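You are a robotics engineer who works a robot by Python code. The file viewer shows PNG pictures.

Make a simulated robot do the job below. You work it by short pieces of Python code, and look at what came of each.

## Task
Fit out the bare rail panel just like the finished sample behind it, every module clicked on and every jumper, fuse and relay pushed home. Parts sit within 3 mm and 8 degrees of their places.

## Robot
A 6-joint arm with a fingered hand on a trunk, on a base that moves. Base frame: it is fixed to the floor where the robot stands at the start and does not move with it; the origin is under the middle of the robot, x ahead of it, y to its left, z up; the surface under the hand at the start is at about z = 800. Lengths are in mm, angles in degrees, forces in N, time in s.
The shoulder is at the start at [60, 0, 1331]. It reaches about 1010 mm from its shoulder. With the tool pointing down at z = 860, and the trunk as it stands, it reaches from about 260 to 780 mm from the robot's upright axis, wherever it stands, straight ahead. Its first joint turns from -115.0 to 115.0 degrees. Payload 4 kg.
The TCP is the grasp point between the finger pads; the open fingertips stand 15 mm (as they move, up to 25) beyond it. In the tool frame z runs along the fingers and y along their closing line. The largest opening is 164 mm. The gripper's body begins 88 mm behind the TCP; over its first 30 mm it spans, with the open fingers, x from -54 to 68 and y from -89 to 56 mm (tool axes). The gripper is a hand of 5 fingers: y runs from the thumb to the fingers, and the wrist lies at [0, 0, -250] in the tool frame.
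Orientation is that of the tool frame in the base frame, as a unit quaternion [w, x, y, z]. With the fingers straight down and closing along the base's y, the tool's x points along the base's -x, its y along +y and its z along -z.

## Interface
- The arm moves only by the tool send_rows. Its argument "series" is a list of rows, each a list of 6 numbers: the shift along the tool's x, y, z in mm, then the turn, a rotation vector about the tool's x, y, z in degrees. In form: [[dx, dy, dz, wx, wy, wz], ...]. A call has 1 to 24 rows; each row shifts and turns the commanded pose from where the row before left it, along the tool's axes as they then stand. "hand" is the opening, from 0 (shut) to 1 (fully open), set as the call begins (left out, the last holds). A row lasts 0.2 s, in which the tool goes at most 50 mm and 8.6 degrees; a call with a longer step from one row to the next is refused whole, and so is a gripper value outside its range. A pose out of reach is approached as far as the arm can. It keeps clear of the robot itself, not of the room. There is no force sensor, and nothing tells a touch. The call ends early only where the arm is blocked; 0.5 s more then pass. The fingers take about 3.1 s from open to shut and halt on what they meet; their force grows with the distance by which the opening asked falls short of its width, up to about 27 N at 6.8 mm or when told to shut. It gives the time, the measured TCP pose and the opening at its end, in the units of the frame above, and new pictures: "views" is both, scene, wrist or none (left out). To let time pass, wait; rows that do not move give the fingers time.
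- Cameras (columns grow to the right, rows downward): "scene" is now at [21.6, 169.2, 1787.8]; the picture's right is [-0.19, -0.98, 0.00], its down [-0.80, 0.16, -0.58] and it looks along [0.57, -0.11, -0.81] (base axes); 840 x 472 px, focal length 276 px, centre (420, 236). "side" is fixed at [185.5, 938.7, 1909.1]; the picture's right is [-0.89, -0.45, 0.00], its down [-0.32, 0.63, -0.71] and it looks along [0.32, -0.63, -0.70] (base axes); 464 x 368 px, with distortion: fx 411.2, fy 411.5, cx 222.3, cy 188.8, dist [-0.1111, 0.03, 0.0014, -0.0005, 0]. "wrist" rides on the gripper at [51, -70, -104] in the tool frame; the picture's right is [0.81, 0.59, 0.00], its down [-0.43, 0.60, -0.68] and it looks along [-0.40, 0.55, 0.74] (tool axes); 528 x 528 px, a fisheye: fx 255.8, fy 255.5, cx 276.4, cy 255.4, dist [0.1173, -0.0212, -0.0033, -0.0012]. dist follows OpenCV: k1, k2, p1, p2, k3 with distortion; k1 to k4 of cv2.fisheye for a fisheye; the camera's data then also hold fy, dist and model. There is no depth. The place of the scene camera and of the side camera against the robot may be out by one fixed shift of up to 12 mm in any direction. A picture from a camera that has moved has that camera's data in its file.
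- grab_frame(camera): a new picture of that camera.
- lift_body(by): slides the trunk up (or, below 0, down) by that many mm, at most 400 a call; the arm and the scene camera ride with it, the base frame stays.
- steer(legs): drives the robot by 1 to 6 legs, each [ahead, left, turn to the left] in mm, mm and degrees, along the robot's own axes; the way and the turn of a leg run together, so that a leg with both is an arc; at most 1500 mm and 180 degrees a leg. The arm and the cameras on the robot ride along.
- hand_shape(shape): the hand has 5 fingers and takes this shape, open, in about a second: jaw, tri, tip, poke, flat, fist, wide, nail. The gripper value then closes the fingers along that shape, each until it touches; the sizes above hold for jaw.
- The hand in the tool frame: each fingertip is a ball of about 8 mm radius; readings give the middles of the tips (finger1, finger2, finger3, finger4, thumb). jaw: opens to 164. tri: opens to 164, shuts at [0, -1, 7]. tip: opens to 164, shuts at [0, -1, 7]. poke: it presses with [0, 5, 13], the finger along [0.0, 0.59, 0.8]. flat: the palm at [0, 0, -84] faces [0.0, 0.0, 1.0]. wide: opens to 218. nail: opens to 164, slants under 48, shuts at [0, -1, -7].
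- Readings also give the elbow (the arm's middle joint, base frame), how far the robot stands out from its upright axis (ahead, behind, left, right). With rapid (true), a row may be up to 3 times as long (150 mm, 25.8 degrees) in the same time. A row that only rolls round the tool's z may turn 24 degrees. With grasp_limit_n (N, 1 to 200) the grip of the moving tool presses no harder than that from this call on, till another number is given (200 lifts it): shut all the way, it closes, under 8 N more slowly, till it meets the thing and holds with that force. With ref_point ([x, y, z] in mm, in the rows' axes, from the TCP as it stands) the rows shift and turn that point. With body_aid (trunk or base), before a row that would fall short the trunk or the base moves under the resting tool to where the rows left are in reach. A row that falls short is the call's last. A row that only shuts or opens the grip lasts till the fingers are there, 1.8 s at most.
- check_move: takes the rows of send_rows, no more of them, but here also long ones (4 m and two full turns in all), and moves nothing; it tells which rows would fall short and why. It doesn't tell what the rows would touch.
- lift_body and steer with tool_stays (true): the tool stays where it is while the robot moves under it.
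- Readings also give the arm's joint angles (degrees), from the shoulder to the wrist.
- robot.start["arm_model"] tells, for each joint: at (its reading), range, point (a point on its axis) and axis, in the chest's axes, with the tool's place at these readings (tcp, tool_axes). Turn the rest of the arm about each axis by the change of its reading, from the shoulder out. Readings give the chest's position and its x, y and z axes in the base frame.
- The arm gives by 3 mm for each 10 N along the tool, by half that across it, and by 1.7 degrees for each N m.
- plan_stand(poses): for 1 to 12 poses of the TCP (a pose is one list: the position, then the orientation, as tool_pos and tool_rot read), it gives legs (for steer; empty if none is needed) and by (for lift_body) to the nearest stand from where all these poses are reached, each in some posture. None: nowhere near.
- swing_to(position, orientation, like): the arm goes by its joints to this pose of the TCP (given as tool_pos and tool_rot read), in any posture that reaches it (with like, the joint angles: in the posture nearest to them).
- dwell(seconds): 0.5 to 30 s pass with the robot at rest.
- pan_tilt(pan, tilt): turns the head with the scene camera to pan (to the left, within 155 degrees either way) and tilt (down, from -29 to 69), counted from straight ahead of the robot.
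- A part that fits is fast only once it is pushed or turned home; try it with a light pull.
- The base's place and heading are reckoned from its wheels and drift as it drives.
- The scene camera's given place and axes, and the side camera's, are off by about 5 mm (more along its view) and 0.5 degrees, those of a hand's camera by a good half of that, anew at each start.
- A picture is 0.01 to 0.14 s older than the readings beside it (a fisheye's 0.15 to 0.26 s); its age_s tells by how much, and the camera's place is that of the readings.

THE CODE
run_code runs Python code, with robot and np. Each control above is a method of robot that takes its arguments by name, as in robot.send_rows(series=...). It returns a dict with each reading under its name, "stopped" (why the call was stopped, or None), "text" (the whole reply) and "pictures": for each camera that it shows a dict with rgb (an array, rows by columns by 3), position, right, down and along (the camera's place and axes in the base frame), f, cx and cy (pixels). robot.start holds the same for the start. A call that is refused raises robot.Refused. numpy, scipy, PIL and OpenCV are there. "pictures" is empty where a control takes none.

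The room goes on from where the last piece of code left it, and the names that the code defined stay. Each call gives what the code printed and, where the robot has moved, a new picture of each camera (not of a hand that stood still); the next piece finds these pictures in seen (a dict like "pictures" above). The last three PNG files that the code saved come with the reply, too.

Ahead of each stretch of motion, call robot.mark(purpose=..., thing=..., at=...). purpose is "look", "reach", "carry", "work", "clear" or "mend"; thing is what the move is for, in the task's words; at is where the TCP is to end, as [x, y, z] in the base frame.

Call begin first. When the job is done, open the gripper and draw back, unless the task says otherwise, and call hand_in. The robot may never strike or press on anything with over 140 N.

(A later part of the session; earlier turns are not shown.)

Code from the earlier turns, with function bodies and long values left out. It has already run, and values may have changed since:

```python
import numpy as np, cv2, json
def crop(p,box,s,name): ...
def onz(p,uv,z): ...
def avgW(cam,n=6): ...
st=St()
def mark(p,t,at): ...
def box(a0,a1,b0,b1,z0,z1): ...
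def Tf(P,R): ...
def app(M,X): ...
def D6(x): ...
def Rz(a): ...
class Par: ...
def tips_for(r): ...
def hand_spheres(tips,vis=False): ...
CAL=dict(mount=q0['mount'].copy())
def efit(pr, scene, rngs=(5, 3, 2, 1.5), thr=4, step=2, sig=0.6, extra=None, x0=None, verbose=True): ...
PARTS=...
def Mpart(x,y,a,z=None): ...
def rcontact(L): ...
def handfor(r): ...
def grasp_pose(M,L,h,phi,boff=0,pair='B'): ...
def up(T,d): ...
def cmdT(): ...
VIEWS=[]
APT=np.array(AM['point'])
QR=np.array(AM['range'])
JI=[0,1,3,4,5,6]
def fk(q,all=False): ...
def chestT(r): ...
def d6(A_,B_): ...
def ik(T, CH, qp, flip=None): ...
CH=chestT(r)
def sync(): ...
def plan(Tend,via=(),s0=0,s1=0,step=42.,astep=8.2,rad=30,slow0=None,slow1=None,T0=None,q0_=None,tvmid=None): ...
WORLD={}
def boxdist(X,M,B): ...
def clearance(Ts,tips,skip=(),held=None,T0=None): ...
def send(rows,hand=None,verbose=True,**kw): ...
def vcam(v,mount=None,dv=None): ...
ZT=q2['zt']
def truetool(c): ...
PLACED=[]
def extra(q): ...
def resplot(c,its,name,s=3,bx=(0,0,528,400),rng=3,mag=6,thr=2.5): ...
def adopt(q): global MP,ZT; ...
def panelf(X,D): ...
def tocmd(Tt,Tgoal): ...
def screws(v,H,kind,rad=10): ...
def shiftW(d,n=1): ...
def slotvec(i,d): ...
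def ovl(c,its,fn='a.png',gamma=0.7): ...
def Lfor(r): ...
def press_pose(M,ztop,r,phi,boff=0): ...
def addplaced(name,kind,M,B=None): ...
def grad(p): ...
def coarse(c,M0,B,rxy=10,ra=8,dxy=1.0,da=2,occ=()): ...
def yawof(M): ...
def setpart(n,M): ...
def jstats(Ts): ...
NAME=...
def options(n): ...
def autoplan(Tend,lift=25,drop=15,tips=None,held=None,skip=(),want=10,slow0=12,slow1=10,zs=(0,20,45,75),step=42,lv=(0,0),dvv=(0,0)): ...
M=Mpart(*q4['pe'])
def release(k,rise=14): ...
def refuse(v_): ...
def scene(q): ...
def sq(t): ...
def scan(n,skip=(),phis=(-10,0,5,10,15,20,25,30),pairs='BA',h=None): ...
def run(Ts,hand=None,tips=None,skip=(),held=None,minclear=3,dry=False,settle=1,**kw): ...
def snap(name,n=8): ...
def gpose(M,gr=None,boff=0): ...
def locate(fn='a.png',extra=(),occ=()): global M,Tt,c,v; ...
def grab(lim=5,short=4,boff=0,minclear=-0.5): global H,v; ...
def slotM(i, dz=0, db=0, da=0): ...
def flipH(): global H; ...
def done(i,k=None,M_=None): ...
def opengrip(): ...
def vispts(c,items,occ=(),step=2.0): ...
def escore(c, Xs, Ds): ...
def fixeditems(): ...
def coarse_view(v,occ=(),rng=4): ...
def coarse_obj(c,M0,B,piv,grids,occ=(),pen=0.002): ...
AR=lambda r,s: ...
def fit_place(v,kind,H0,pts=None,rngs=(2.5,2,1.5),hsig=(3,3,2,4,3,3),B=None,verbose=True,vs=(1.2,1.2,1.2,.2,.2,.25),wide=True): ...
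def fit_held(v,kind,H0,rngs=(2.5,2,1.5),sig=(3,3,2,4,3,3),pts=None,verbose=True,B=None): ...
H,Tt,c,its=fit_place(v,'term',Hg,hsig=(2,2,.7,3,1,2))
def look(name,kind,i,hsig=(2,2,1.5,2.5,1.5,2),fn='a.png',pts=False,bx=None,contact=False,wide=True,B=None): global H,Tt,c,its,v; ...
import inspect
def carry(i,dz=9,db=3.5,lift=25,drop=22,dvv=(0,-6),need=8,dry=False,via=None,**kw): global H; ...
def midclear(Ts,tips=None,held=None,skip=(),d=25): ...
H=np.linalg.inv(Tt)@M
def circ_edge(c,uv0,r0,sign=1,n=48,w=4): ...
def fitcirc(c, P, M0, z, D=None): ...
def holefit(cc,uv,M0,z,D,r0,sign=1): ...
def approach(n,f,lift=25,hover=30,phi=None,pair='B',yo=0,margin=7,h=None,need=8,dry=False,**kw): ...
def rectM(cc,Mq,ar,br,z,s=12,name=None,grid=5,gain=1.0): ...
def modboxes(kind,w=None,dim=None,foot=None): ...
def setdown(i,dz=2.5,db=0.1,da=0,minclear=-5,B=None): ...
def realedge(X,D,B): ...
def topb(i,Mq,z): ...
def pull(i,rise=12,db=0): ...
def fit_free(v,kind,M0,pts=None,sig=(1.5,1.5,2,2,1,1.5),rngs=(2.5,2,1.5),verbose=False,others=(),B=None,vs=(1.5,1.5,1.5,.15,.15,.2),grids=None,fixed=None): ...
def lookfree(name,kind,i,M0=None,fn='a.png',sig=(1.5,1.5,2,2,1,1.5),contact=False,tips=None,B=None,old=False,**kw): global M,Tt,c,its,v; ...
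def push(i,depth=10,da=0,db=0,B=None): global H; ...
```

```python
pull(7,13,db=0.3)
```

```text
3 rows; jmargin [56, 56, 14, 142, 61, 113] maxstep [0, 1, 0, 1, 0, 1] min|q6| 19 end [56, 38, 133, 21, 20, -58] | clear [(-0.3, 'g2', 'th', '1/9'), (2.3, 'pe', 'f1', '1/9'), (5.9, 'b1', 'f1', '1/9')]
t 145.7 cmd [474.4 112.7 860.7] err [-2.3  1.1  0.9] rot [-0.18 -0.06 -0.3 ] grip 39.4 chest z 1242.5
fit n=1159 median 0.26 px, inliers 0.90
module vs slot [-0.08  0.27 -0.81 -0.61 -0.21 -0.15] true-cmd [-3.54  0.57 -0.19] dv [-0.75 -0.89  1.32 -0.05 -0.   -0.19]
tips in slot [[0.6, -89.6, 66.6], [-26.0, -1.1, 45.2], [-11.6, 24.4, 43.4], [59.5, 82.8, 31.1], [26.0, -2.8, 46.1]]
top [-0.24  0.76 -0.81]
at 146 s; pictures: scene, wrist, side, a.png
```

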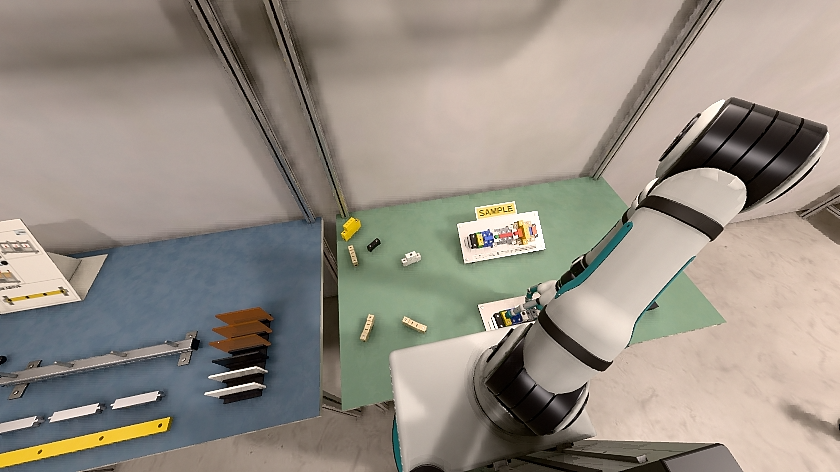

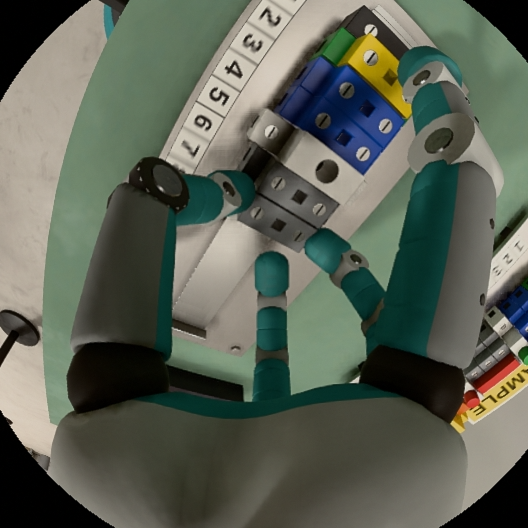

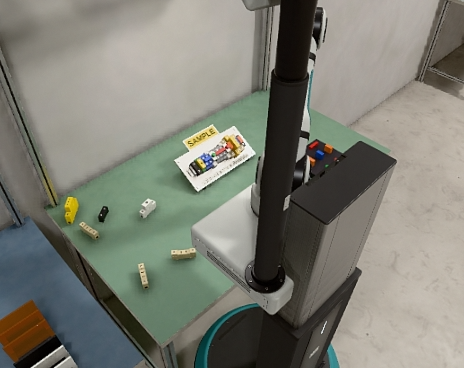

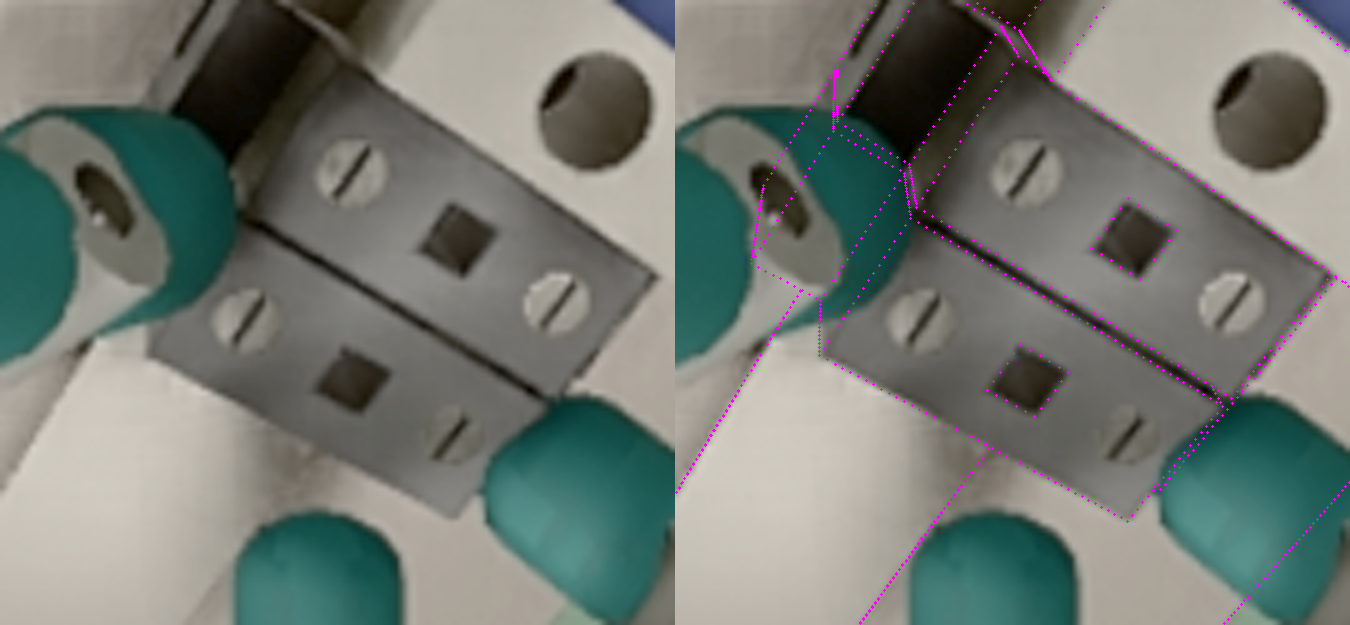

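```python
def sqhole(cc,Mq,z=45.5,half=3.1):
    s=10; im=rectM(cc,Mq,(-7,7.01),(-7,7.01),z,s,grid=0).astype(float); g=im.mean(2); ctr=np.zeros(2); out=[]
    for ax in(0,1):
        pr=g[:,50:91].mean(1) if ax==0 else g[50:91].mean(0); d=np.gradient(pr); xs=np.arange(len(pr))/s-7; e=[]
        for sg in(-1,1):
            m=np.abs(xs-sg*half)<1.9; dd=d*sg*m; j=dd.argmax(); w=np.clip(dd-dd[j]*0.5,0,None)*(np.abs(xs-xs[j])<1); e.append((xs*w).sum()/w.sum())
        out+= [(e[0]+e[1])/2,e[1]-e[0]]
    return np.round([out[0],out[2],out[1],out[3]],2)
for x in VIEWS[-2:]:
    cc=vcam(x,dv=x['dv']); print(x['name'],{i:sqhole(cc,slotM(i)).tolist() for i in(3,4,6,7)})
```

```text
g1 press {3: [-0.22, 1.19, 6.25, 6.25], 4: [-0.57, 0.54, 5.18, 6.69], 6: [0.05, 0.11, 6.32, 6.2], 7: [0.1, -0.08, 6.17, 6.16]}
g1 pulled {3: [-0.33, 1.13, 6.16, 6.35], 4: [0.04, 0.62, 6.46, 6.66], 6: [0.03, 0.11, 6.2, 6.18], 7: [0.06, 0.49, 6.16, 6.1]}
at 146 s; pictures: none, as the robot has not moved
```

```python
addplaced('g1','term',slotM(7,db=0.4))
for nm,db in (('b1',1.15),('b2',0.58),('g2',0.1)):
    for p in PLACED:
        if p[0]==nm: p[2]=slotM({'b1':3,'b2':4,'g2':6}[nm],db=db); WORLD[nm]=(p[2],p[3])
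print(CH.round(3)); print(robot.start['arm_model'].keys() if hasattr(robot.start['arm_model'],'keys') else robot.start['arm_model'])
def armclear(T,q,CH_):
    w=app(T,[0,0,-250.]); Tc=np.linalg.inv(CH_); sh=APT[1]; wl=app(Tc,w); L1=np.linalg.norm(APT[3]-APT[1]); L2=np.linalg.norm(APT[5]-APT[3]); d=np.linalg.norm(wl-sh); e=(wl-sh)/d
    x=(d*d+L1*L1-L2*L2)/(2*d); nrm=np.array([0,0,1.])-e*e[2]; nrm/=np.linalg.norm(nrm); el=sh+e*x+nrm*np.sqrt(max(L1*L1-x*x,0))
    hand=np.array([app(Tc@T,[0,0,-z]) for z in np.linspace(120,250,8)]); fore=wl+(el-wl)*np.linspace(0,1,12)[:,None]
    B=[box(-100,168,-203,203,-225,-112)]
    return round(boxdist(hand,np.eye(4),B).min()-45),round(boxdist(fore,np.eye(4),B).min()-55)
CH0=CH.copy()
for dzc in (100,150,200,250):
    CH=up(CH0,dzc); k,x,y,a=PARTS['g3']
    for pair in 'AB':
        for f in (0,180):
            Tg=grasp_pose(Mpart(x,y,a+f),40.3,40.3,14 if pair=='B' else -14,pair=pair); q=ik(Tg,CH,None,0)
            if q is None: continue
            print(dzc,pair,f,np.round(q[JI]).astype(int).tolist(),np.round(ik(up(Tg,50),CH,None,0)[JI]).astype(int).tolist(),clearance([up(Tg,d) for d in(50,30,0)],tips_for(35),skip=('g3',))[0],armclear(Tg,q,CH),armclear(up(Tg,50),q,CH))
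CH=CH0
```

```text
[[ 1.00000e+00  3.00000e-03  1.00000e-03  2.17764e+02]
 [-3.00000e-03  1.00000e+00  0.00000e+00  3.50283e+02]
 [-1.00000e-03 -0.00000e+00  1.00000e+00  1.24280e+03]
 [ 0.00000e+00  0.00000e+00  0.00000e+00  1.00000e+00]]
dict_keys(['at', 'range', 'point', 'axis', 'slides', 'tcp', 'tool_axes'])
100 A 0 [8, 78, 152, 169, 61, -111] [8, 69, 160, 168, 59, -110] (23.2, 'table', 'f3', '7/7') (-15, -51) (-45, -55)
100 A 180 [-23, 63, 142, -164, 12, 78] [-23, 52, 149, -155, 8, 70] (23.2, 'table', 'f3', '7/7') (32, 22) (20, 15)
100 B 0 [-23, 63, 142, -164, 12, -138] [-23, 52, 149, -155, 8, -146] (23.2, 'table', 'f2', '7/7') (32, 22) (20, 15)
100 B 180 [8, 78, 152, 169, 61, 33] [8, 69, 160, 168, 59, 34] (23.2, 'table', 'f2', '7/7') (-15, -51) (-45, -55)
150 A 0 [8, 87, 144, 169, 61, -111] [8, 78, 152, 169, 61, -111] (23.2, 'table', 'f3', '7/7') (35, -25) (-15, -51)
150 A 180 [-23, 72, 135, -166, 14, 81] [-23, 63, 142, -164, 12, 78] (23.2, 'table', 'f3', '7/7') (62, 40) (32, 22)
150 B 0 [-23, 72, 135, -166, 14, -135] [-23, 63, 142, -164, 12, -138] (23.2, 'table', 'f2', '7/7') (62, 40) (32, 22)
150 B 180 [8, 87, 144, 169, 61, 33] [8, 78, 152, 169, 61, 33] (23.2, 'table', 'f2', '7/7') (35, -25) (-15, -51)
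200 A 0 [8, 94, 136, 169, 60, -110] [8, 87, 144, 169, 61, -111] (23.2, 'table', 'f3', '7/7') (85, 6) (35, -25)
200 A 180 [-23, 81, 128, -167, 15, 82] [-23, 72, 135, -166, 14, 81] (23.2, 'table', 'f3', '7/7') (103, 59) (62, 40)
200 B 0 [-23, 81, 128, -167, 15, -134] [-23, 72, 135, -166, 14, -135] (23.2, 'table', 'f2', '7/7') (103, 59) (62, 40)
200 B 180 [8, 94, 136, 169, 60, 34] [8, 87, 144, 169, 61, 33] (23.2, 'table', 'f2', '7/7') (85, 6) (35, -25)
250 A 0 [8, 101, 127, 168, 58, -110] [8, 94, 136, 169, 60, -110] (23.2, 'table', 'f3', '7/7') (135, 35) (85, 6)
250 A 180 [-23, 89, 120, -167, 15, 82] [-23, 81, 128, -167, 15, 82] (23.2, 'table', 'f3', '7/7') (148, 76) (103, 59)
250 B 0 [-23, 89, 120, -167, 15, -134] [-23, 81, 128, -167, 15, -134] (23.2, 'table', 'f2', '7/7') (148, 76) (103, 59)
250 B 180 [8, 101, 127, 168, 58, 34] [8, 94, 136, 169, 60, 34] (23.2, 'table', 'f2', '7/7') (135, 35) (85, 6)
at 146 s; pictures: none, as the robot has not moved
```

```python
print(QR)
r=opengrip(); print(r['fingertips'],clearance([up(cmdT(),d) for d in range(0,60,5)],r['fingertips'])[:2])
assert r['grip_width']>50
mark('clear','grey terminal',st.P+[0,0,160])
Tb=cmdT(); r=robot.lift_body(by=160); st.r=r; print(r['text'])
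CH=chestT(r); print(CH[:3,3]); print(np.round(d6(Tb,sync()),2))
```

```text
[[-112.  112.]
 [ -18.  155.]
 [   0.    0.]
 [   2.  147.]
 [-164.  164.]
 [ -81.   81.]
 [-172.  172.]]
[[112.4, -35.6, -10.2], [21.5, 28.9, 6.6], [-20.7, 27.7, 5.8], [-110.7, -36.9, -10.6], [0.6, -35.2, 5.9]] [(3.4, 'g1', 'th', '1/34'), (4.2, 'g2', 'th', '1/34')]
time: 149.8
tool_pos: [484.2, -50.9, 1020.8]
tool_rot: [-0.066, 0.896, 0.433, 0.073]
grip_width: 56.5
shape: tip
fingertips: [[112.7, -36.8, -11.5], [21.5, 28.9, 6.6], [-20.7, 27.7, 5.8], [-111.0, -35.8, -8.5], [0.6, -35.2, 5.9]]
joint angles: [55.8, 36.8, 0.0, 134.0, 20.7, 19.5, -57.1]
elbow: [438.9, 5.5, 1658.9]
trunk travel left (down, up): [-929.0, 61.0]
robot x, y, heading: [318.4, 260.4, -19.7]
stands out: [332.0, 338.0, 308.0, 344.0]
chest position: [322.0, 258.3, 1401.4]
chest axes: [[0.9415, -0.3371, -0.0006], [0.3371, 0.9415, 0.0005], [0.0004, -0.0007, 1.0]]
head pan, tilt: [-11.2, 54.5]
[ 217.30824839  350.97010582 1401.4       ]
[ 3.0110e+01 -1.0510e+01 -1.5706e+02 -6.0000e-02 -6.0000e-02  2.2000e-01]
at 150 s; pictures: scene, wrist, side
```

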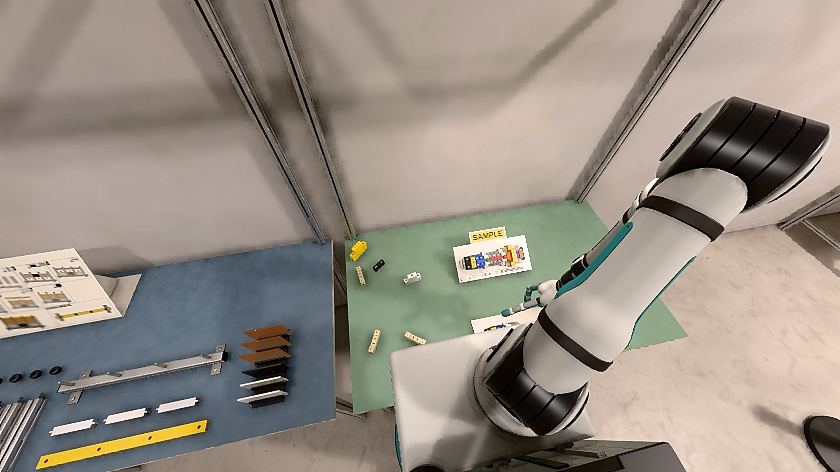

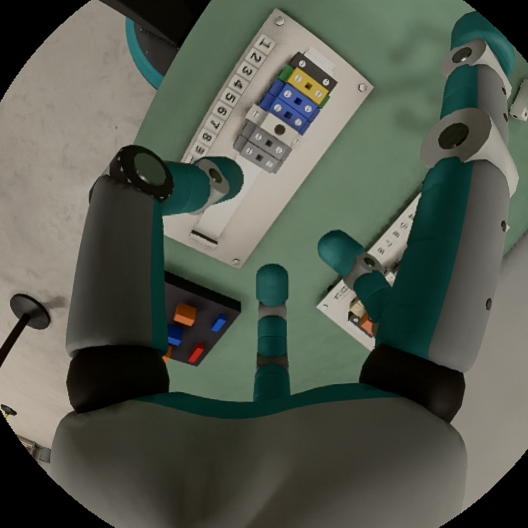

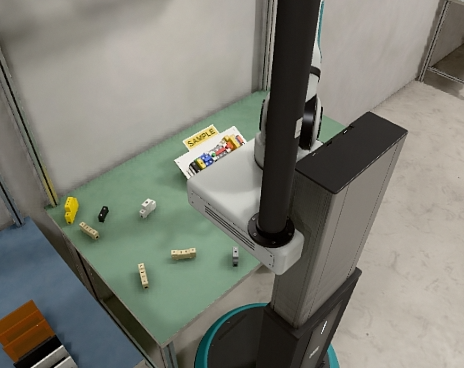

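```python
vhigh=snap('high over panel')
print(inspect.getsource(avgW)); print({k:np.round(x,2).tolist() if isinstance(x,np.ndarray) else type(x) for k,x in CAL.items()})
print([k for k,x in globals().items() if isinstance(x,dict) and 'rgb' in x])
sd=avgW('side',12); crop(sd,(120,220,260,300),9,'a.png')
```

```text
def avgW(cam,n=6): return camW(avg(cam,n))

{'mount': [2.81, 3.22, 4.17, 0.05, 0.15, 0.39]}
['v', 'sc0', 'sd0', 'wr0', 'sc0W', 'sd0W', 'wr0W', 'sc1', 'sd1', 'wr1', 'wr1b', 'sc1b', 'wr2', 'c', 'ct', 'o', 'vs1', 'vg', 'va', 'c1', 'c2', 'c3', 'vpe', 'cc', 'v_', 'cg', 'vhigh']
at 150 s; pictures: a.png
```

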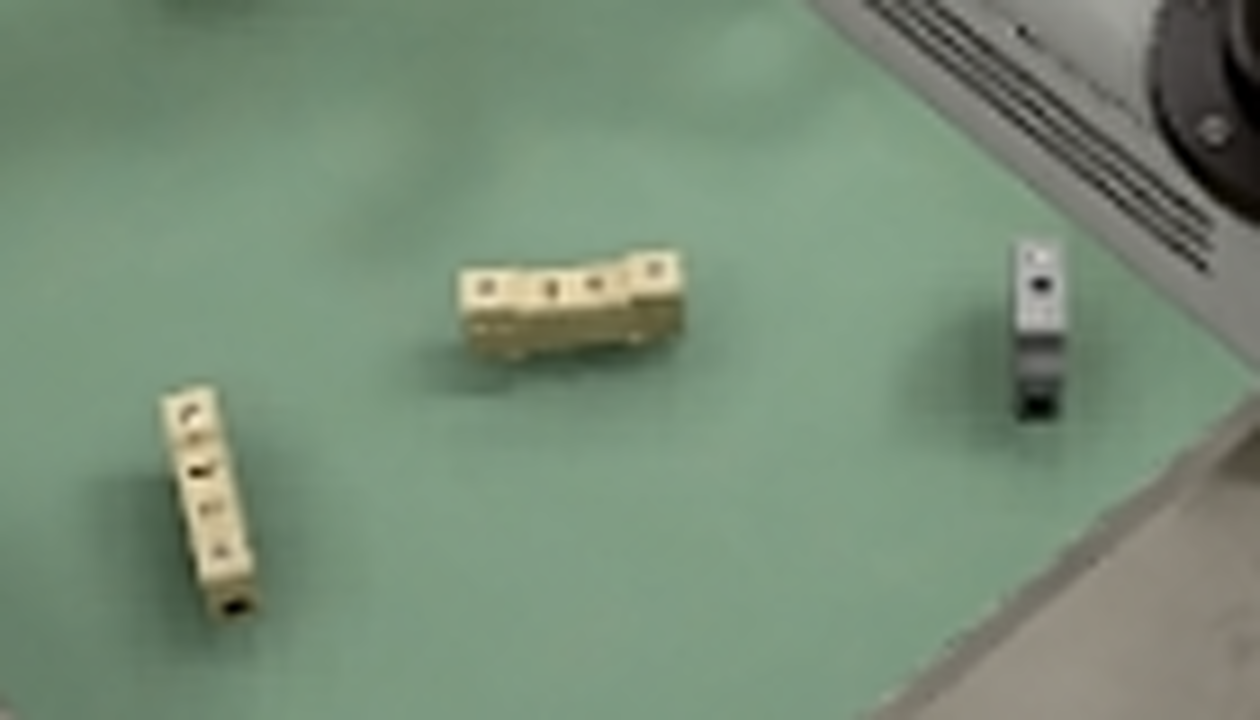

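```python
def cp(x,y): return np.array([120+(x+.5)/9-.5,220+(y+.5)/9-.5])
for nm,pt,z in (('g3 hole',(1041,284),45.5),('g3 far',(1039,238),45.5),('g3 near',(1042,331),45.5),('s2 a',(487,287),33),('s2 b',(655,269),33),('s1 a',(190,413),33),('s1 b',(222,551),33)):
    print(nm,np.round(onz(sd,cp(*pt),ZT+z),1))
# offsets of the side camera from known parts
for n in ('w1','k2','y','g3'):
    k,x,y,a=PARTS[n]; B=modboxes(k); M0=Mpart(x,y,a)
    if n=='g3': X=onz(sd,cp(1041,284),ZT+45.5); M0=Mpart(X[0],X[1],a)
    else: M0=coarse(sd,M0,B,14,4)
    pr=Par(); pr.add('m',np.zeros(3),8); Mq=lambda q:M0@Tf([q['m'][0],q['m'][1],0],Rz(q['m'][2]))
    q=efit(pr,lambda q:[(sd,[(Mq(q),B)],[])],(2,1.5,1),thr=3,step=1); Mf=Mq(q); print(n,np.round(Mf[:2,3],1),np.round(Mf[:2,3]-[x,y],1),round(np.degrees(np.arctan2(Mf[1,0],Mf[0,0])),1),round(a,1))
```

```text
g3 hole [405.6 372.5 845.9]
g3 far [420.6 358.7 845.9]
g3 near [390.9 386.7 845.9]
s2 a [547.9 511.  833.4]
s2 b [512.5 461.9 833.4]
s1 a [576.7 621.3 833.4]
s1 b [523.2 646.6 833.4]
fit n=91 median 0.20 px, inliers 0.87
w1 [770.9 454.5] [ 9.  -2.8] -77.5 -77.4
fit n=51 median 0.25 px, inliers 0.78
k2 [864.2 584.7] [6.8 0. ] -50.8 -52.4
fit n=134 median 0.13 px, inliers 0.93
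y [948.7 663.8] [ 7.3 -0.8] -44.2 -43.3
fit n=102 median 0.26 px, inliers 0.93
g3 [405.6 373.1] [  6.1 -10.4] -46.0 -53.0
at 150 s; pictures: none, as the robot has not moved
```

```python
PARTS['g3']=('term',397.6,375.0,-45.0); PARTS['s2']=('sock',522,488.5,54.2); PARTS['s1']=('sock',542,636,-25.3)
for n in('g3','s1','s2'): k,x,y,a=PARTS[n]; WORLD[n]=(Mpart(x,y,a),modboxes(k))
k,x,y,a=PARTS['g3']
for phi in(10,14,18):
  for pair,f in(('A',180),('B',0)):
    Tg=grasp_pose(Mpart(x,y,a+f),40.3,40.3,phi if pair=='B' else -phi,pair=pair)
    print(phi,pair,[np.round(ik(up(Tg,d),CH,np.array(st.r['joint angles']))[JI]).astype(int).tolist() for d in(35,0)],clearance([up(Tg,d) for d in(50,30,0)],tips_for(35),skip=('g3',))[:2])
Tg=grasp_pose(slotM(8)@Tf([0,0,0],Rz(180)),40.3,40.3,-14,pair='A'); print([np.round(ik(up(Tg,d),CH,None,0)[JI]).astype(int).tolist() for d in(60,30,8,-8)])
```

```text
10 A [[-21, 68, 142, 11, -22, -106], [-21, 75, 137, 10, -23, -105]] [(25.8, 'table', 'f3', '7/7'), (45.4, 's2', 'f4', '7/7')]
10 B [[-21, 68, 142, 11, -22, 38], [-21, 75, 137, 10, -23, 39]] [(25.8, 'table', 'f2', '7/7'), (65.7, 's2', 'f2', '7/7')]
14 A [[-23, 68, 140, 19, -16, -112], [-23, 74, 135, 18, -17, -110]] [(23.2, 'table', 'f3', '7/7'), (44.0, 's2', 'f4', '7/7')]
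14 B [[-23, 68, 140, 19, -16, 32], [-23, 74, 135, 18, -17, 34]] [(23.2, 'table', 'f2', '7/7'), (61.0, 's2', 'f2', '7/7')]
18 A [[-25, 68, 138, 36, -10, -126], [-25, 74, 133, 32, -11, -123]] [(16.9, 'table', 'f4', '7/7'), (42.6, 's2', 'f4', '7/7')]
18 B [[-25, 68, 138, 36, -10, 18], [-25, 74, 133, 32, -11, 21]] [(16.9, 'table', 'f1', '7/7'), (56.7, 's2', 'f2', '7/7')]
[[58, 57, 120, 27, 16, -67], [58, 62, 117, 30, 15, -70], [58, 66, 114, 32, 14, -72], [58, 69, 112, 34, 13, -74]]
at 150 s; pictures: none, as the robot has not moved
```

```python
def jpath(Ta,Tb,qa=None,qb=None,step=42,astep=8.2,slow0=None,slow1=None,bump=0):
    qa=ik(Ta,CH,np.array(st.r['joint angles'])) if qa is None else qa; qb=ik(Tb,CH,qa) if qb is None else qb
    s=np.linspace(0,1,200); Ea=d6(CH@fk(qa),Ta); Eb=d6(CH@fk(qb),Tb); bq=np.zeros(7); bq[1]=-bump
    F=lambda t:CH@fk(qa+(qb-qa)*t+bq*np.sin(np.pi*t))@D6(Ea*(1-t)+Eb*t)
    TT=[F(t) for t in s]; dd=np.array([d6(a,b) for a,b in zip(TT[:-1],TT[1:])]); dl=np.linalg.norm(dd[:,:3],axis=1); ss=np.cumsum(dl); sp=np.full(len(dl),float(step))
    if slow0: sp=np.minimum(sp,slow0+ss*0.7)
    if slow1: sp=np.minimum(sp,slow1+(ss[-1]-ss)*0.7)
    cost=np.r_[0,np.cumsum(np.maximum(dl/sp,np.linalg.norm(dd[:,3:],axis=1)/astep))]; n=int(np.ceil(cost[-1]))
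    return [F(np.interp(c_,cost,s)) for c_ in np.linspace(0,cost[-1],n+1)[1:]]
n='g3'; k,x,y,a=PARTS[n]; st.Mobj=Mpart(x,y,a+180); st.gr=(40.3,40.3,14); st.pair='A'; st.yo=0; st.obj=n; Tg=gpose(st.Mobj); ro=rcontact(40.3)+6
Ts=jpath(cmdT(),up(Tg,36),slow1=12,bump=3); print(np.round([T[:3,3] for T in Ts]).astype(int).tolist()); print([round(np.degrees(np.arccos(-T[2,2]))) for T in Ts])
run(Ts,tips=tips_for(ro),dry=True); print([armclear(T,None,CH) for T in Ts])
```

```text
[[487, 131, 1012], [499, 151, 1003], [509, 171, 994], [516, 192, 986], [521, 214, 977], [524, 235, 968], [524, 256, 959], [521, 277, 950], [515, 296, 941], [507, 315, 933], [496, 331, 924], [483, 346, 915], [469, 359, 907], [453, 368, 899], [437, 376, 892], [420, 380, 886], [405, 382, 881]]
[11, 10, 10, 9, 9, 8, 8, 8, 8, 9, 9, 10, 11, 11, 12, 13, 14]
17 rows; jmargin [61, 57, 7, 143, 64, 60] maxstep [5, 2, 0, 1, 2, 4] min|q6| 1 end [-23, 68, 140, 19, -16, -112] | clear [(22.0, 'platform', 'cam', '1/51'), (26.1, 'g3', 'f2', '51/51'), (55.8, 's2', 'f4', '51/51')]
[(70, 60), (79, 66), (89, 76), (100, 88), (109, 98), (115, 105), (118, 111), (119, 113), (117, 110), (112, 104), (105, 96), (96, 86), (84, 74), (72, 62), (59, 49), (46, 36), (37, 23)]
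at 150 s; pictures: scene, wrist, side
```

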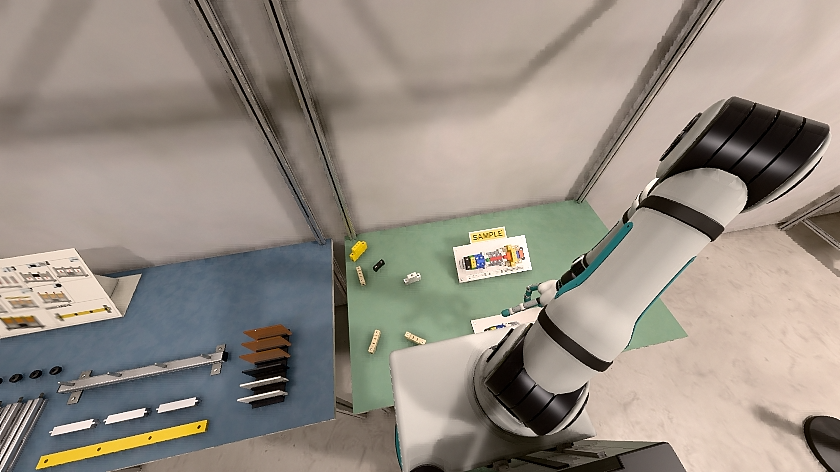

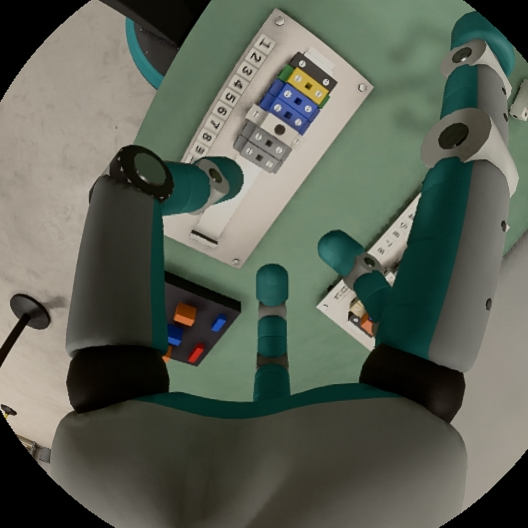

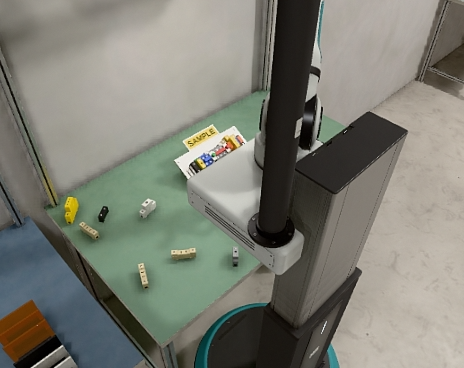

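```python
S_,Rr,F=hand_spheres(tips_for(ro)); print(min((app(T,S_)[:,0]-Rr).min() for T in Ts+[Tg]))
mark('reach','grey terminal',Tg[:3,3]); r=run(Ts,hand=None,tips=tips_for(ro)); print(r['joint angles'])
locate()
```

```text
317.9632894669121
17 rows; jmargin [61, 57, 7, 143, 64, 60] maxstep [5, 2, 0, 1, 2, 4] min|q6| 1 end [-23, 68, 140, 19, -16, -112] | clear [(22.0, 'platform', 'cam', '1/51'), (26.1, 'g3', 'f2', '51/51'), (55.8, 's2', 'f4', '51/51')]
t 154.6 cmd [405.  382.4 880.8] err [ 1.1  0.7 -0. ] rot [-0.24 -0.   -0.08] grip 56.5 chest z 1400.0
[-23.7, 67.4, 0.0, 140.4, 19.7, -15.6, -111.8]
vs cmd: reading [-1.28  0.05 -0.29  0.19  0.12  0.12] cam [ 0.02 -0.83 -0.26  0.13  0.03  0.15]
fit n=159 median 0.36 px, inliers 0.86
vs expected [ 2.7  -1.19 -1.19  0.    0.    0.12] z -1.19
at 155 s; pictures: scene, wrist, side, a.png
```

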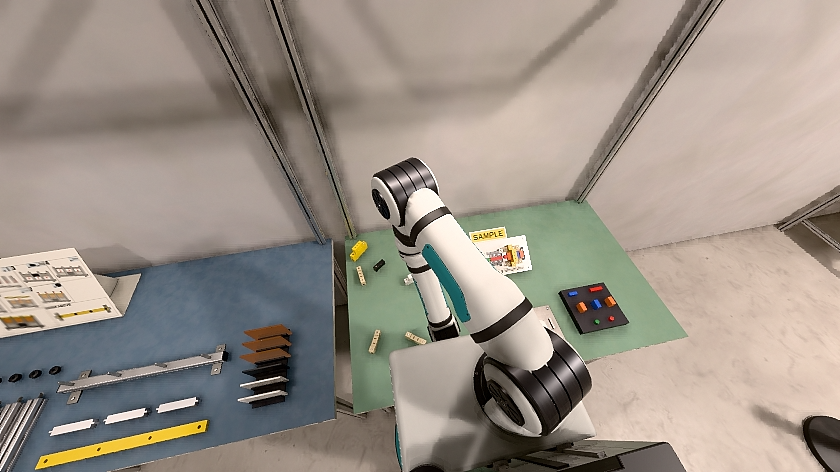

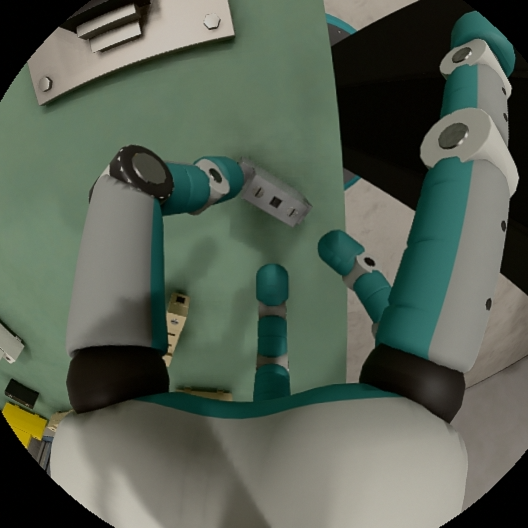

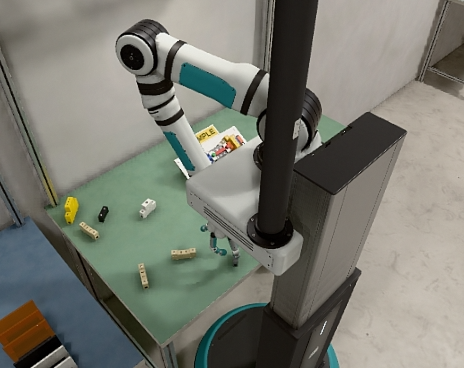

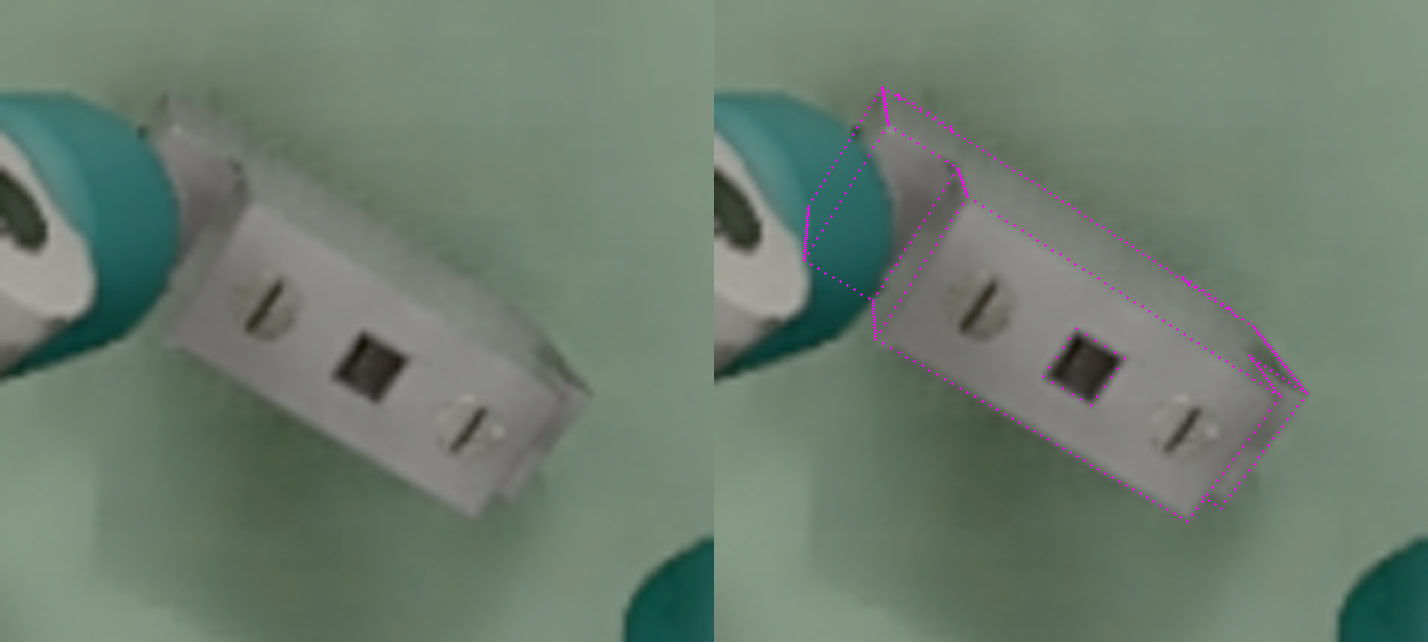

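```python
grab(lim=5,boff=0); flipH(); print('tips in module',np.round(app(np.linalg.inv(H),np.array(st.r['fingertips'])),1).tolist())
def jvia(Tl,step=40,astep=8.2,slow0=10,slow1=8,frac=0.45,qs=None):
    # joint-space path through poses, corners rounded
    q=ik(Tl[0],CH,np.array(st.r['joint angles'])); Q=[q]
    for j,T in enumerate(Tl[1:]): q=ik(T,CH,q) if qs is None or qs[j] is None else qs[j]; Q.append(q)
    Q=np.array(Q); L=np.array([np.linalg.norm(a[:3,3]-b[:3,3])+1 for a,b in zip(Tl[:-1],Tl[1:])]); P=[Q[0]]
    for j in range(1,len(Q)-1):
        d=min(L[j-1]*(frac if j>1 else 0.6),60); a=Q[j]+(Q[j-1]-Q[j])*d/L[j-1]; d=min(L[j]*(frac if j<len(Q)-2 else 0.6),60); b=Q[j]+(Q[j+1]-Q[j])*d/L[j]
        P+=list(P[-1]+(a-P[-1])*np.linspace(0,1,60)[1:,None]); t=np.linspace(0,1,40)[1:,None]; P+=list((1-t)**2*a+2*t*(1-t)*Q[j]+t*t*b)
    P+=list(P[-1]+(Q[-1]-P[-1])*np.linspace(0,1,60)[1:,None]); P=np.array(P); Ea=d6(CH@fk(Q[0]),Tl[0]); Eb=d6(CH@fk(Q[-1]),Tl[-1]); N=len(P)
    F=lambda x:CH@fk(np.array([np.interp(x,np.arange(N),P[:,k]) for k in range(7)]))@D6(Ea+(Eb-Ea)*x/(N-1))
    TT=[F(x) for x in range(N)]; dd=np.array([d6(a,b) for a,b in zip(TT[:-1],TT[1:])]); dl=np.linalg.norm(dd[:,:3],axis=1); ss=np.cumsum(dl); sp=np.full(len(dl),float(step))
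    if slow0: sp=np.minimum(sp,slow0+ss*0.7)
    if slow1: sp=np.minimum(sp,slow1+(ss[-1]-ss)*0.7)
    cost=np.r_[0,np.cumsum(np.maximum(dl/sp,np.linalg.norm(dd[:,3:],axis=1)/astep)+1e-9)]; n=int(np.ceil(cost[-1]))
    return [F(np.interp(c_,cost,np.arange(N))) for c_ in np.linspace(0,cost[-1],n+1)[1:]]
def sh(T,d): T=T.copy(); T[:3,3]+=d; return T
WORLD.pop('g3',None); B=modboxes('term'); Hi=np.linalg.inv(H); Te=slotM(8,dz=9,db=3)@Hi
for z0,d1 in((35,[25,-12,55]),(45,[25,-12,65]),(40,[15,-12,75])):
    Ts=jvia([cmdT(),sh(cmdT(),[10,0,z0]),sh(Te,d1),Te]); print(z0,d1,midclear(Ts,held=(H,B))[:2],min(min(armclear(T,None,CH)) for T in Ts)); run(Ts,held=(H,B),dry=True)
```

```text
to grasp [-8.4  6.  35.5 -0.1 -0.1 -0.2]
4 rows; jmargin [88, 80, 9, 146, 64, 62] maxstep [0, 3, 2, 2, 1, 2] min|q6| 16 end [-24, 75, 135, 17, -17, -109] | clear [(2.8, 'g3', 'th', '12/12'), (21.0, 'table', 'f4', '12/12'), (40.3, 's2', 'f4', '12/12')]
t 155.6 cmd [403.4 385.3 844. ] err [0.3 1.2 0.2] rot [0.11 0.11 0.35] grip 56.5 chest z 1400.0
grip 44.4 [[105.6, -34.7, -4.9], [18.0, 24.6, 5.1], [-15.1, 20.8, 5.5], [-105.7, -34.0, -4.0], [-0.3, -29.1, 5.3]]
fit n=134 median 0.29 px, inliers 0.88
  dh [ 0.51 -2.47 -1.14 -5.71 -0.45 -0.09]
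in hand vs plan [ 0.8 -6.5 -0.9 -5.7 -0.4 -0.1]
tips in module [[0.7, -94.5, 87.2], [-28.5, -2.2, 43.3], [-14.6, 26.2, 32.8], [65.5, 94.7, 19.0], [28.3, -1.4, 43.3]]
35 [25, -12, 55] [(0.0, 'pe', 'held', '90/133'), (0.0, 'w2', 'held', '114/133')] 34
20 rows; jmargin [52, 78, 10, 138, 56, 61] maxstep [5, 4, 2, 2, 3, 5] min|q6| 0 end [60, 67, 110, 26, 22, -67] | clear [(0.0, 'pe', 'held', '38/60'), (0.0, 'w2', 'held', '46/60'), (0.4, 'k1', 'held', '35/60')]
45 [25, -12, 65] [(3.2, 'w2', 'held', '120/136'), (3.4, 'pe', 'held', '92/136')] 33
21 rows; jmargin [52, 77, 9, 138, 56, 60] maxstep [5, 5, 2, 2, 3, 4] min|q6| 1 end [60, 67, 110, 26, 22, -67] | clear [(1.1, 'table', 'held', '1/63'), (3.2, 'g1', 'held', '63/63'), (3.4, 'w2', 'held', '49/63')]
40 [15, -12, 75] [(0.8, 'pe', 'held', '91/133'), (4.8, 'b1', 'held', '99/133')] 34
21 rows; jmargin [52, 75, 9, 138, 56, 60] maxstep [5, 4, 3, 2, 3, 4] min|q6| 1 end [60, 67, 110, 26, 22, -67] | clear [(0.8, 'pe', 'held', '39/63'), (1.1, 'table', 'held', '1/63'), (3.2, 'g1', 'held', '63/63')]
at 157 s; pictures: scene, wrist, side, b.png
```

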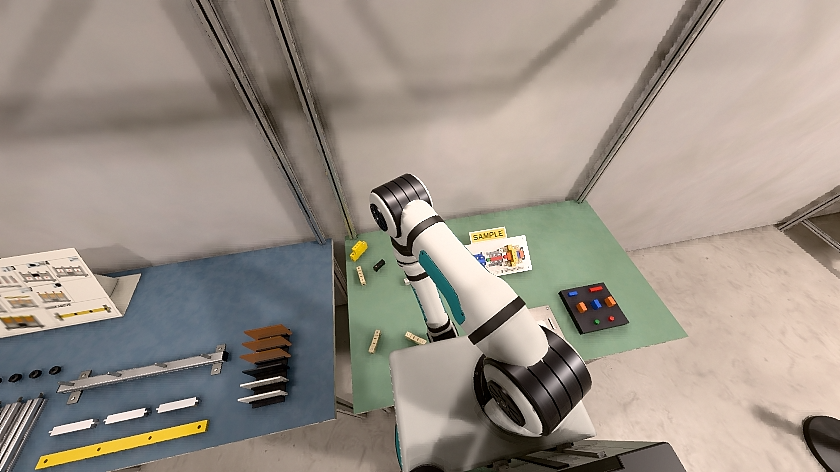

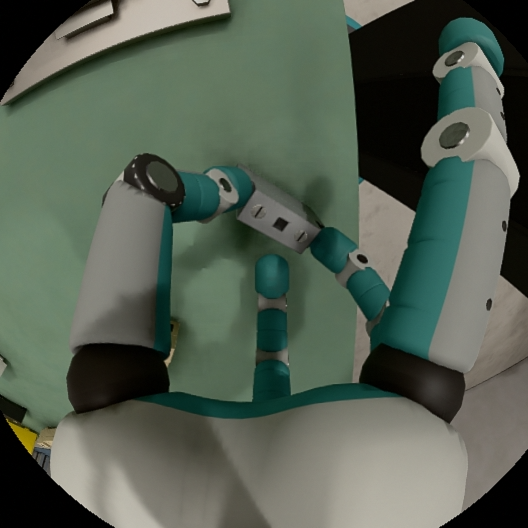

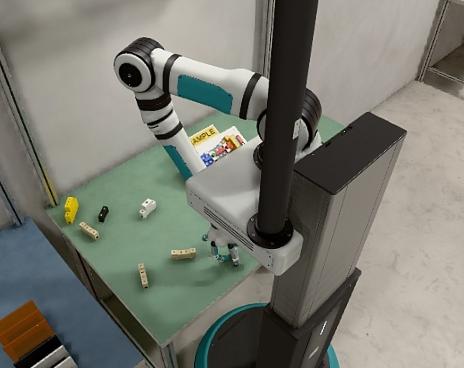

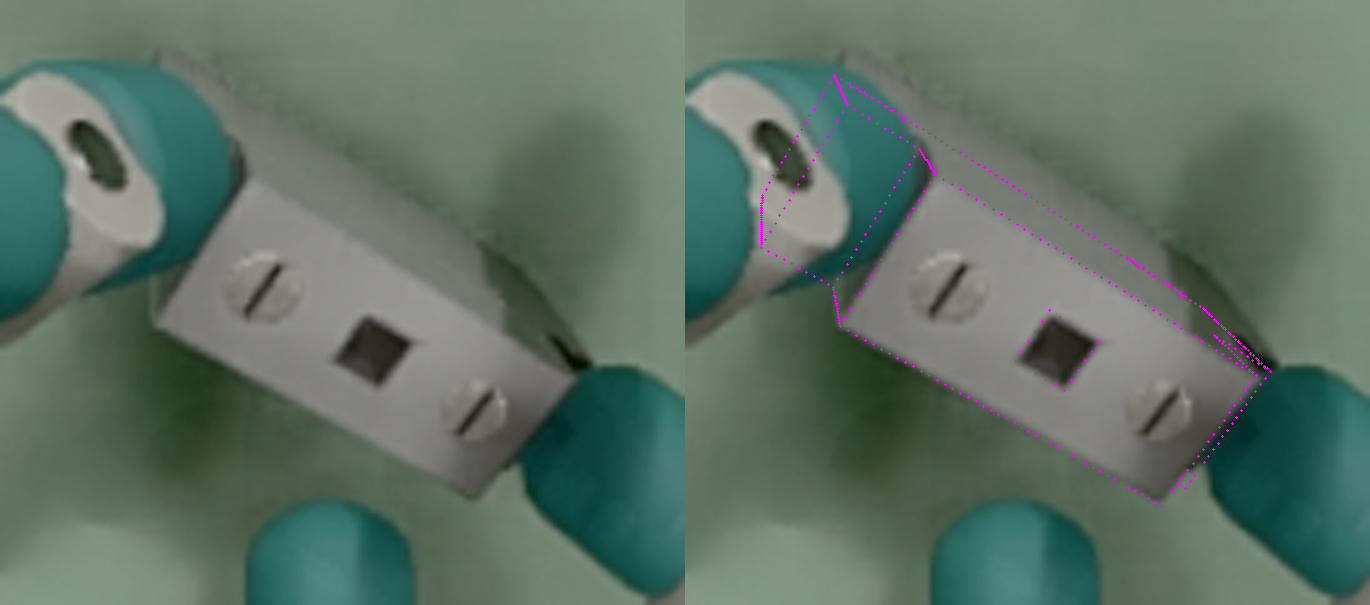

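```python
v=snap('g3 gripped2',6); H=fit_held(v,'term',st.H0,(2.5,2,1.5),sig=(3,2,1,.5,.5,3),verbose=False); print(np.round(d6(st.H0,H),1)); c=vcam(v); ovl(c,[(truetool(c)@H,B)],'b.png'); flipH()
print('tips in module',np.round(app(np.linalg.inv(H),np.array(st.r['fingertips'])),1).tolist())
Hi=np.linalg.inv(H); Te=slotM(8,dz=9,db=3)@Hi
for z0,d1 in((45,[45,-12,65]),(55,[35,-12,75]),(60,[25,-15,85]),(40,[70,-12,55])):
    Ts=jvia([cmdT(),sh(cmdT(),[15,0,z0]),sh(Te,d1),Te]); print(z0,d1,midclear(Ts,held=(H,B))[:2],min(min(armclear(T,None,CH)) for T in Ts)); run(Ts,held=(H,B),dry=True)
```

```text
fit n=148 median 0.48 px, inliers 0.68
  dh [ 0.37 -2.33 -0.78 -4.53  0.18 -0.88]
[ 0.2 -5.5 -0.7 -4.5  0.2 -0.9]
tips in module [[2.3, -95.3, 84.9], [-28.5, -2.6, 43.2], [-15.2, 26.2, 33.2], [63.8, 96.1, 19.9], [28.2, -1.0, 42.6]]
45 [45, -12, 65] [(4.8, 'g1', 'held', '143/145'), (13.5, 'k1', 'held', '86/145')] 35
21 rows; jmargin [52, 77, 9, 137, 56, 58] maxstep [5, 5, 2, 3, 3, 5] min|q6| 1 end [60, 67, 111, 27, 20, -70] | clear [(1.7, 'table', 'held', '1/63'), (3.2, 'g1', 'held', '63/63'), (4.2, 'panel', 'held', '63/63')]
55 [35, -12, 75] [(10.8, 'g1', 'held', '142/142'), (14.8, 'pe', 'held', '95/142')] 34
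21 rows; jmargin [52, 75, 8, 137, 56, 58] maxstep [5, 5, 3, 4, 3, 5] min|q6| 0 end [60, 67, 111, 27, 20, -70] | clear [(1.8, 'table', 'held', '1/63'), (3.2, 'g1', 'held', '63/63'), (4.2, 'panel', 'held', '63/63')]
60 [25, -15, 85] [(16.6, 'pe', 'held', '89/136'), (20.3, 'b1', 'held', '97/136')] 34
21 rows; jmargin [52, 73, 8, 137, 56, 57] maxstep [5, 6, 3, 4, 3, 7] min|q6| 0 end [60, 67, 111, 27, 20, -70] | clear [(1.9, 'table', 'held', '1/63'), (3.2, 'g1', 'held', '63/63'), (4.2, 'panel', 'held', '63/63')]
40 [70, -12, 55] [(6.4, 'g1', 'held', '144/151'), (20.2, 'k1', 'held', '87/151')] 35
21 rows; jmargin [52, 79, 10, 136, 56, 59] maxstep [6, 4, 2, 5, 3, 9] min|q6| 0 end [60, 67, 111, 27, 20, -70] | clear [(1.7, 'table', 'held', '1/63'), (3.2, 'g1', 'held', '63/63'), (4.2, 'panel', 'held', '63/63')]
at 157 s; pictures: scene, wrist, side, b.png
```

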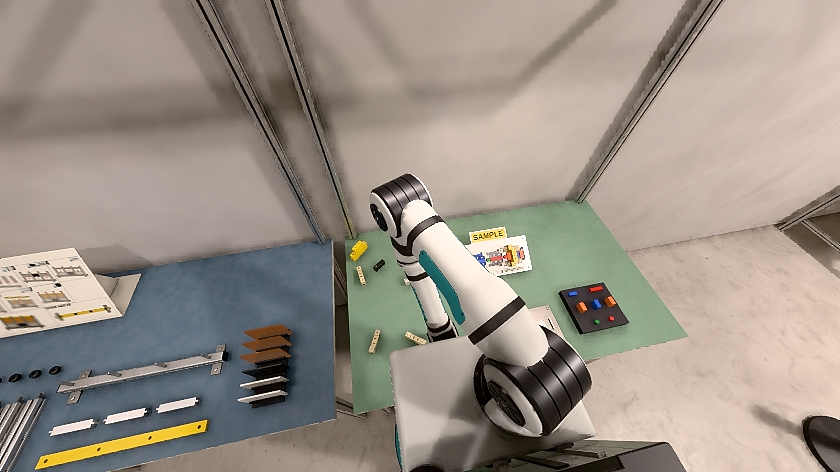

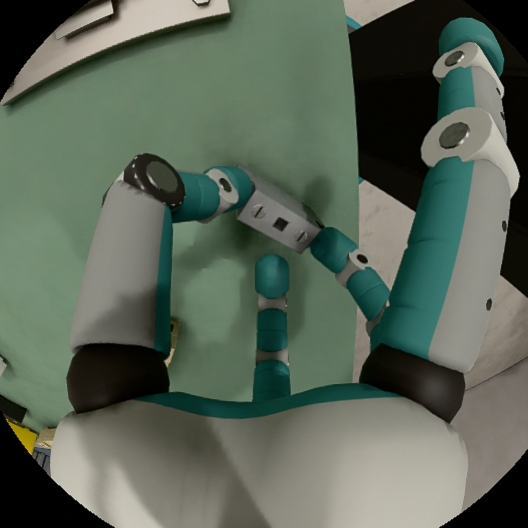

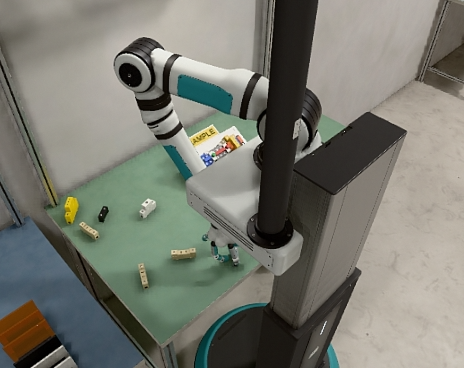

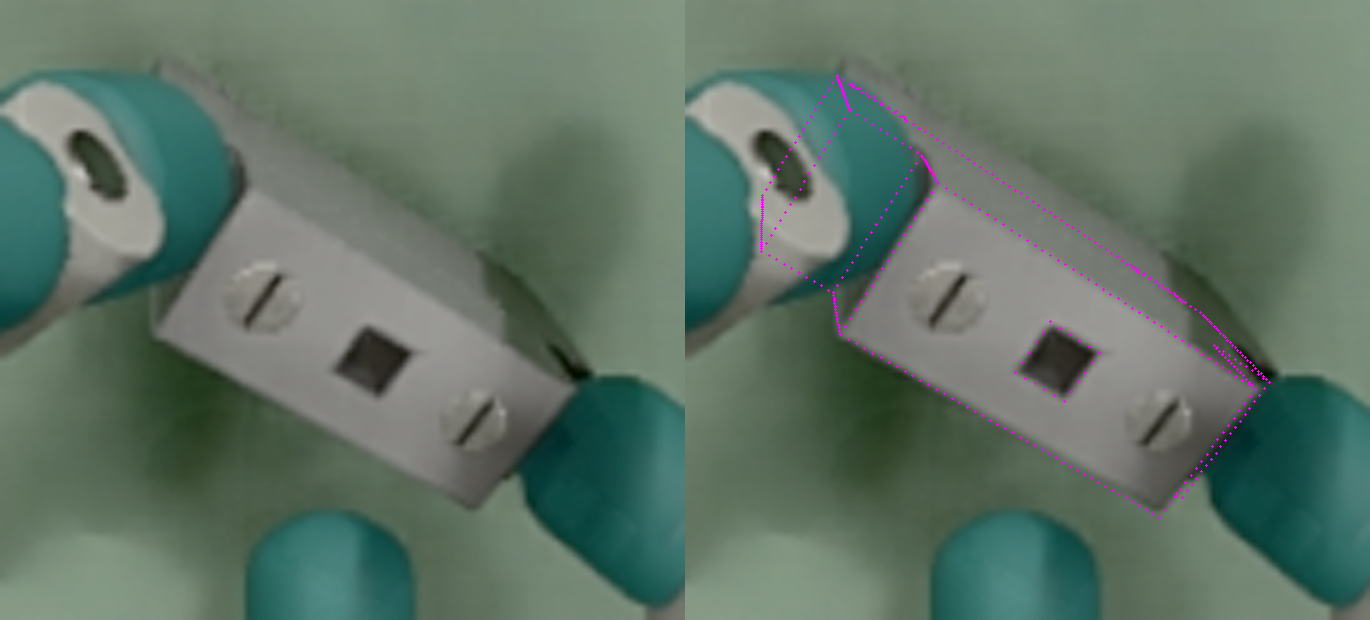

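```python
def fit_up(v,B,H0,piv=40.3,rs=0.6):
    c=vcam(v); grad(v); c=vcam(v); Tt_=truetool(c); P=np.array([0,0,piv]); off=Tf(P,np.eye(3)); offi=np.linalg.inv(off)
    _,g=coarse_obj(c,Tt_@H0,B,P,[AR(4,.5),AR(4,.5),AR(1.5,1.5),[0],[0],AR(4,1)])
    pr=Par(); pr.add('h',np.zeros(6),(3,3,1,rs,.5,3)); Hq=lambda q:H0@off@D6(q['h'])@offi
    q=efit(pr,lambda q:[(c,[(Tt_@Hq(q),B)],[])],(2.5,2,1.5),thr=2.0,x0=g); print('  dh',np.round(q['h'],2)); return Hq(q)
H=fit_up(v,B,st.H0); c=vcam(v); ovl(c,[(truetool(c)@H,B)],'b.png'); flipH()
print('tips in module',np.round(app(np.linalg.inv(H),np.array(st.r['fingertips'])),1).tolist())
def grab(lim=5,short=4,boff=0,minclear=-0.5,B=None):
    global H,v
    n=st.obj; k=PARTS[n][0]; B=modboxes(k) if B is None else B; Tg=up(gpose(M,boff=boff),0.4); Tc=tocmd(Tt,Tg); dd=d6(cmdT(),Tc); print('to grasp',np.round(dd,1)); assert np.abs(dd[3:]).max()<15
    hgt=st.P[2]-Tc[2,3]
    run(plan(Tc,via=[Tc[:3,3]+[0,0,hgt*0.6]],step=16,slow1=5,s1=hgt*0.4),minclear=minclear,settle=0)
    r=send([[0]*6]*3,hand=handfor(rcontact(st.gr[0])-short),grasp_limit_n=lim,verbose=False); print('grip',r['grip_width'],r['fingertips'])
    st.H0=np.linalg.inv(Tg)@M; st.M=M
    v=snap(n+' gripped',6); H=fit_up(v,B,st.H0,st.gr[1]); c=vcam(v); ovl(c,[(truetool(c)@H,B)],'b.png')
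    if st.pair=='A': flipH()
    print('tips in module',np.round(app(np.linalg.inv(H),np.array(st.r['fingertips'])),1).tolist())
```

```text
fit n=151 median 0.18 px, inliers 0.91
  dh [ 0.42 -1.83 -0.82 -0.1  -0.18  0.47]
tips in module [[-0.1, -98.0, 77.4], [-28.6, -1.6, 42.9], [-14.4, 27.6, 35.2], [66.3, 96.4, 27.8], [28.2, -1.3, 42.7]]
at 157 s; pictures: b.png
```

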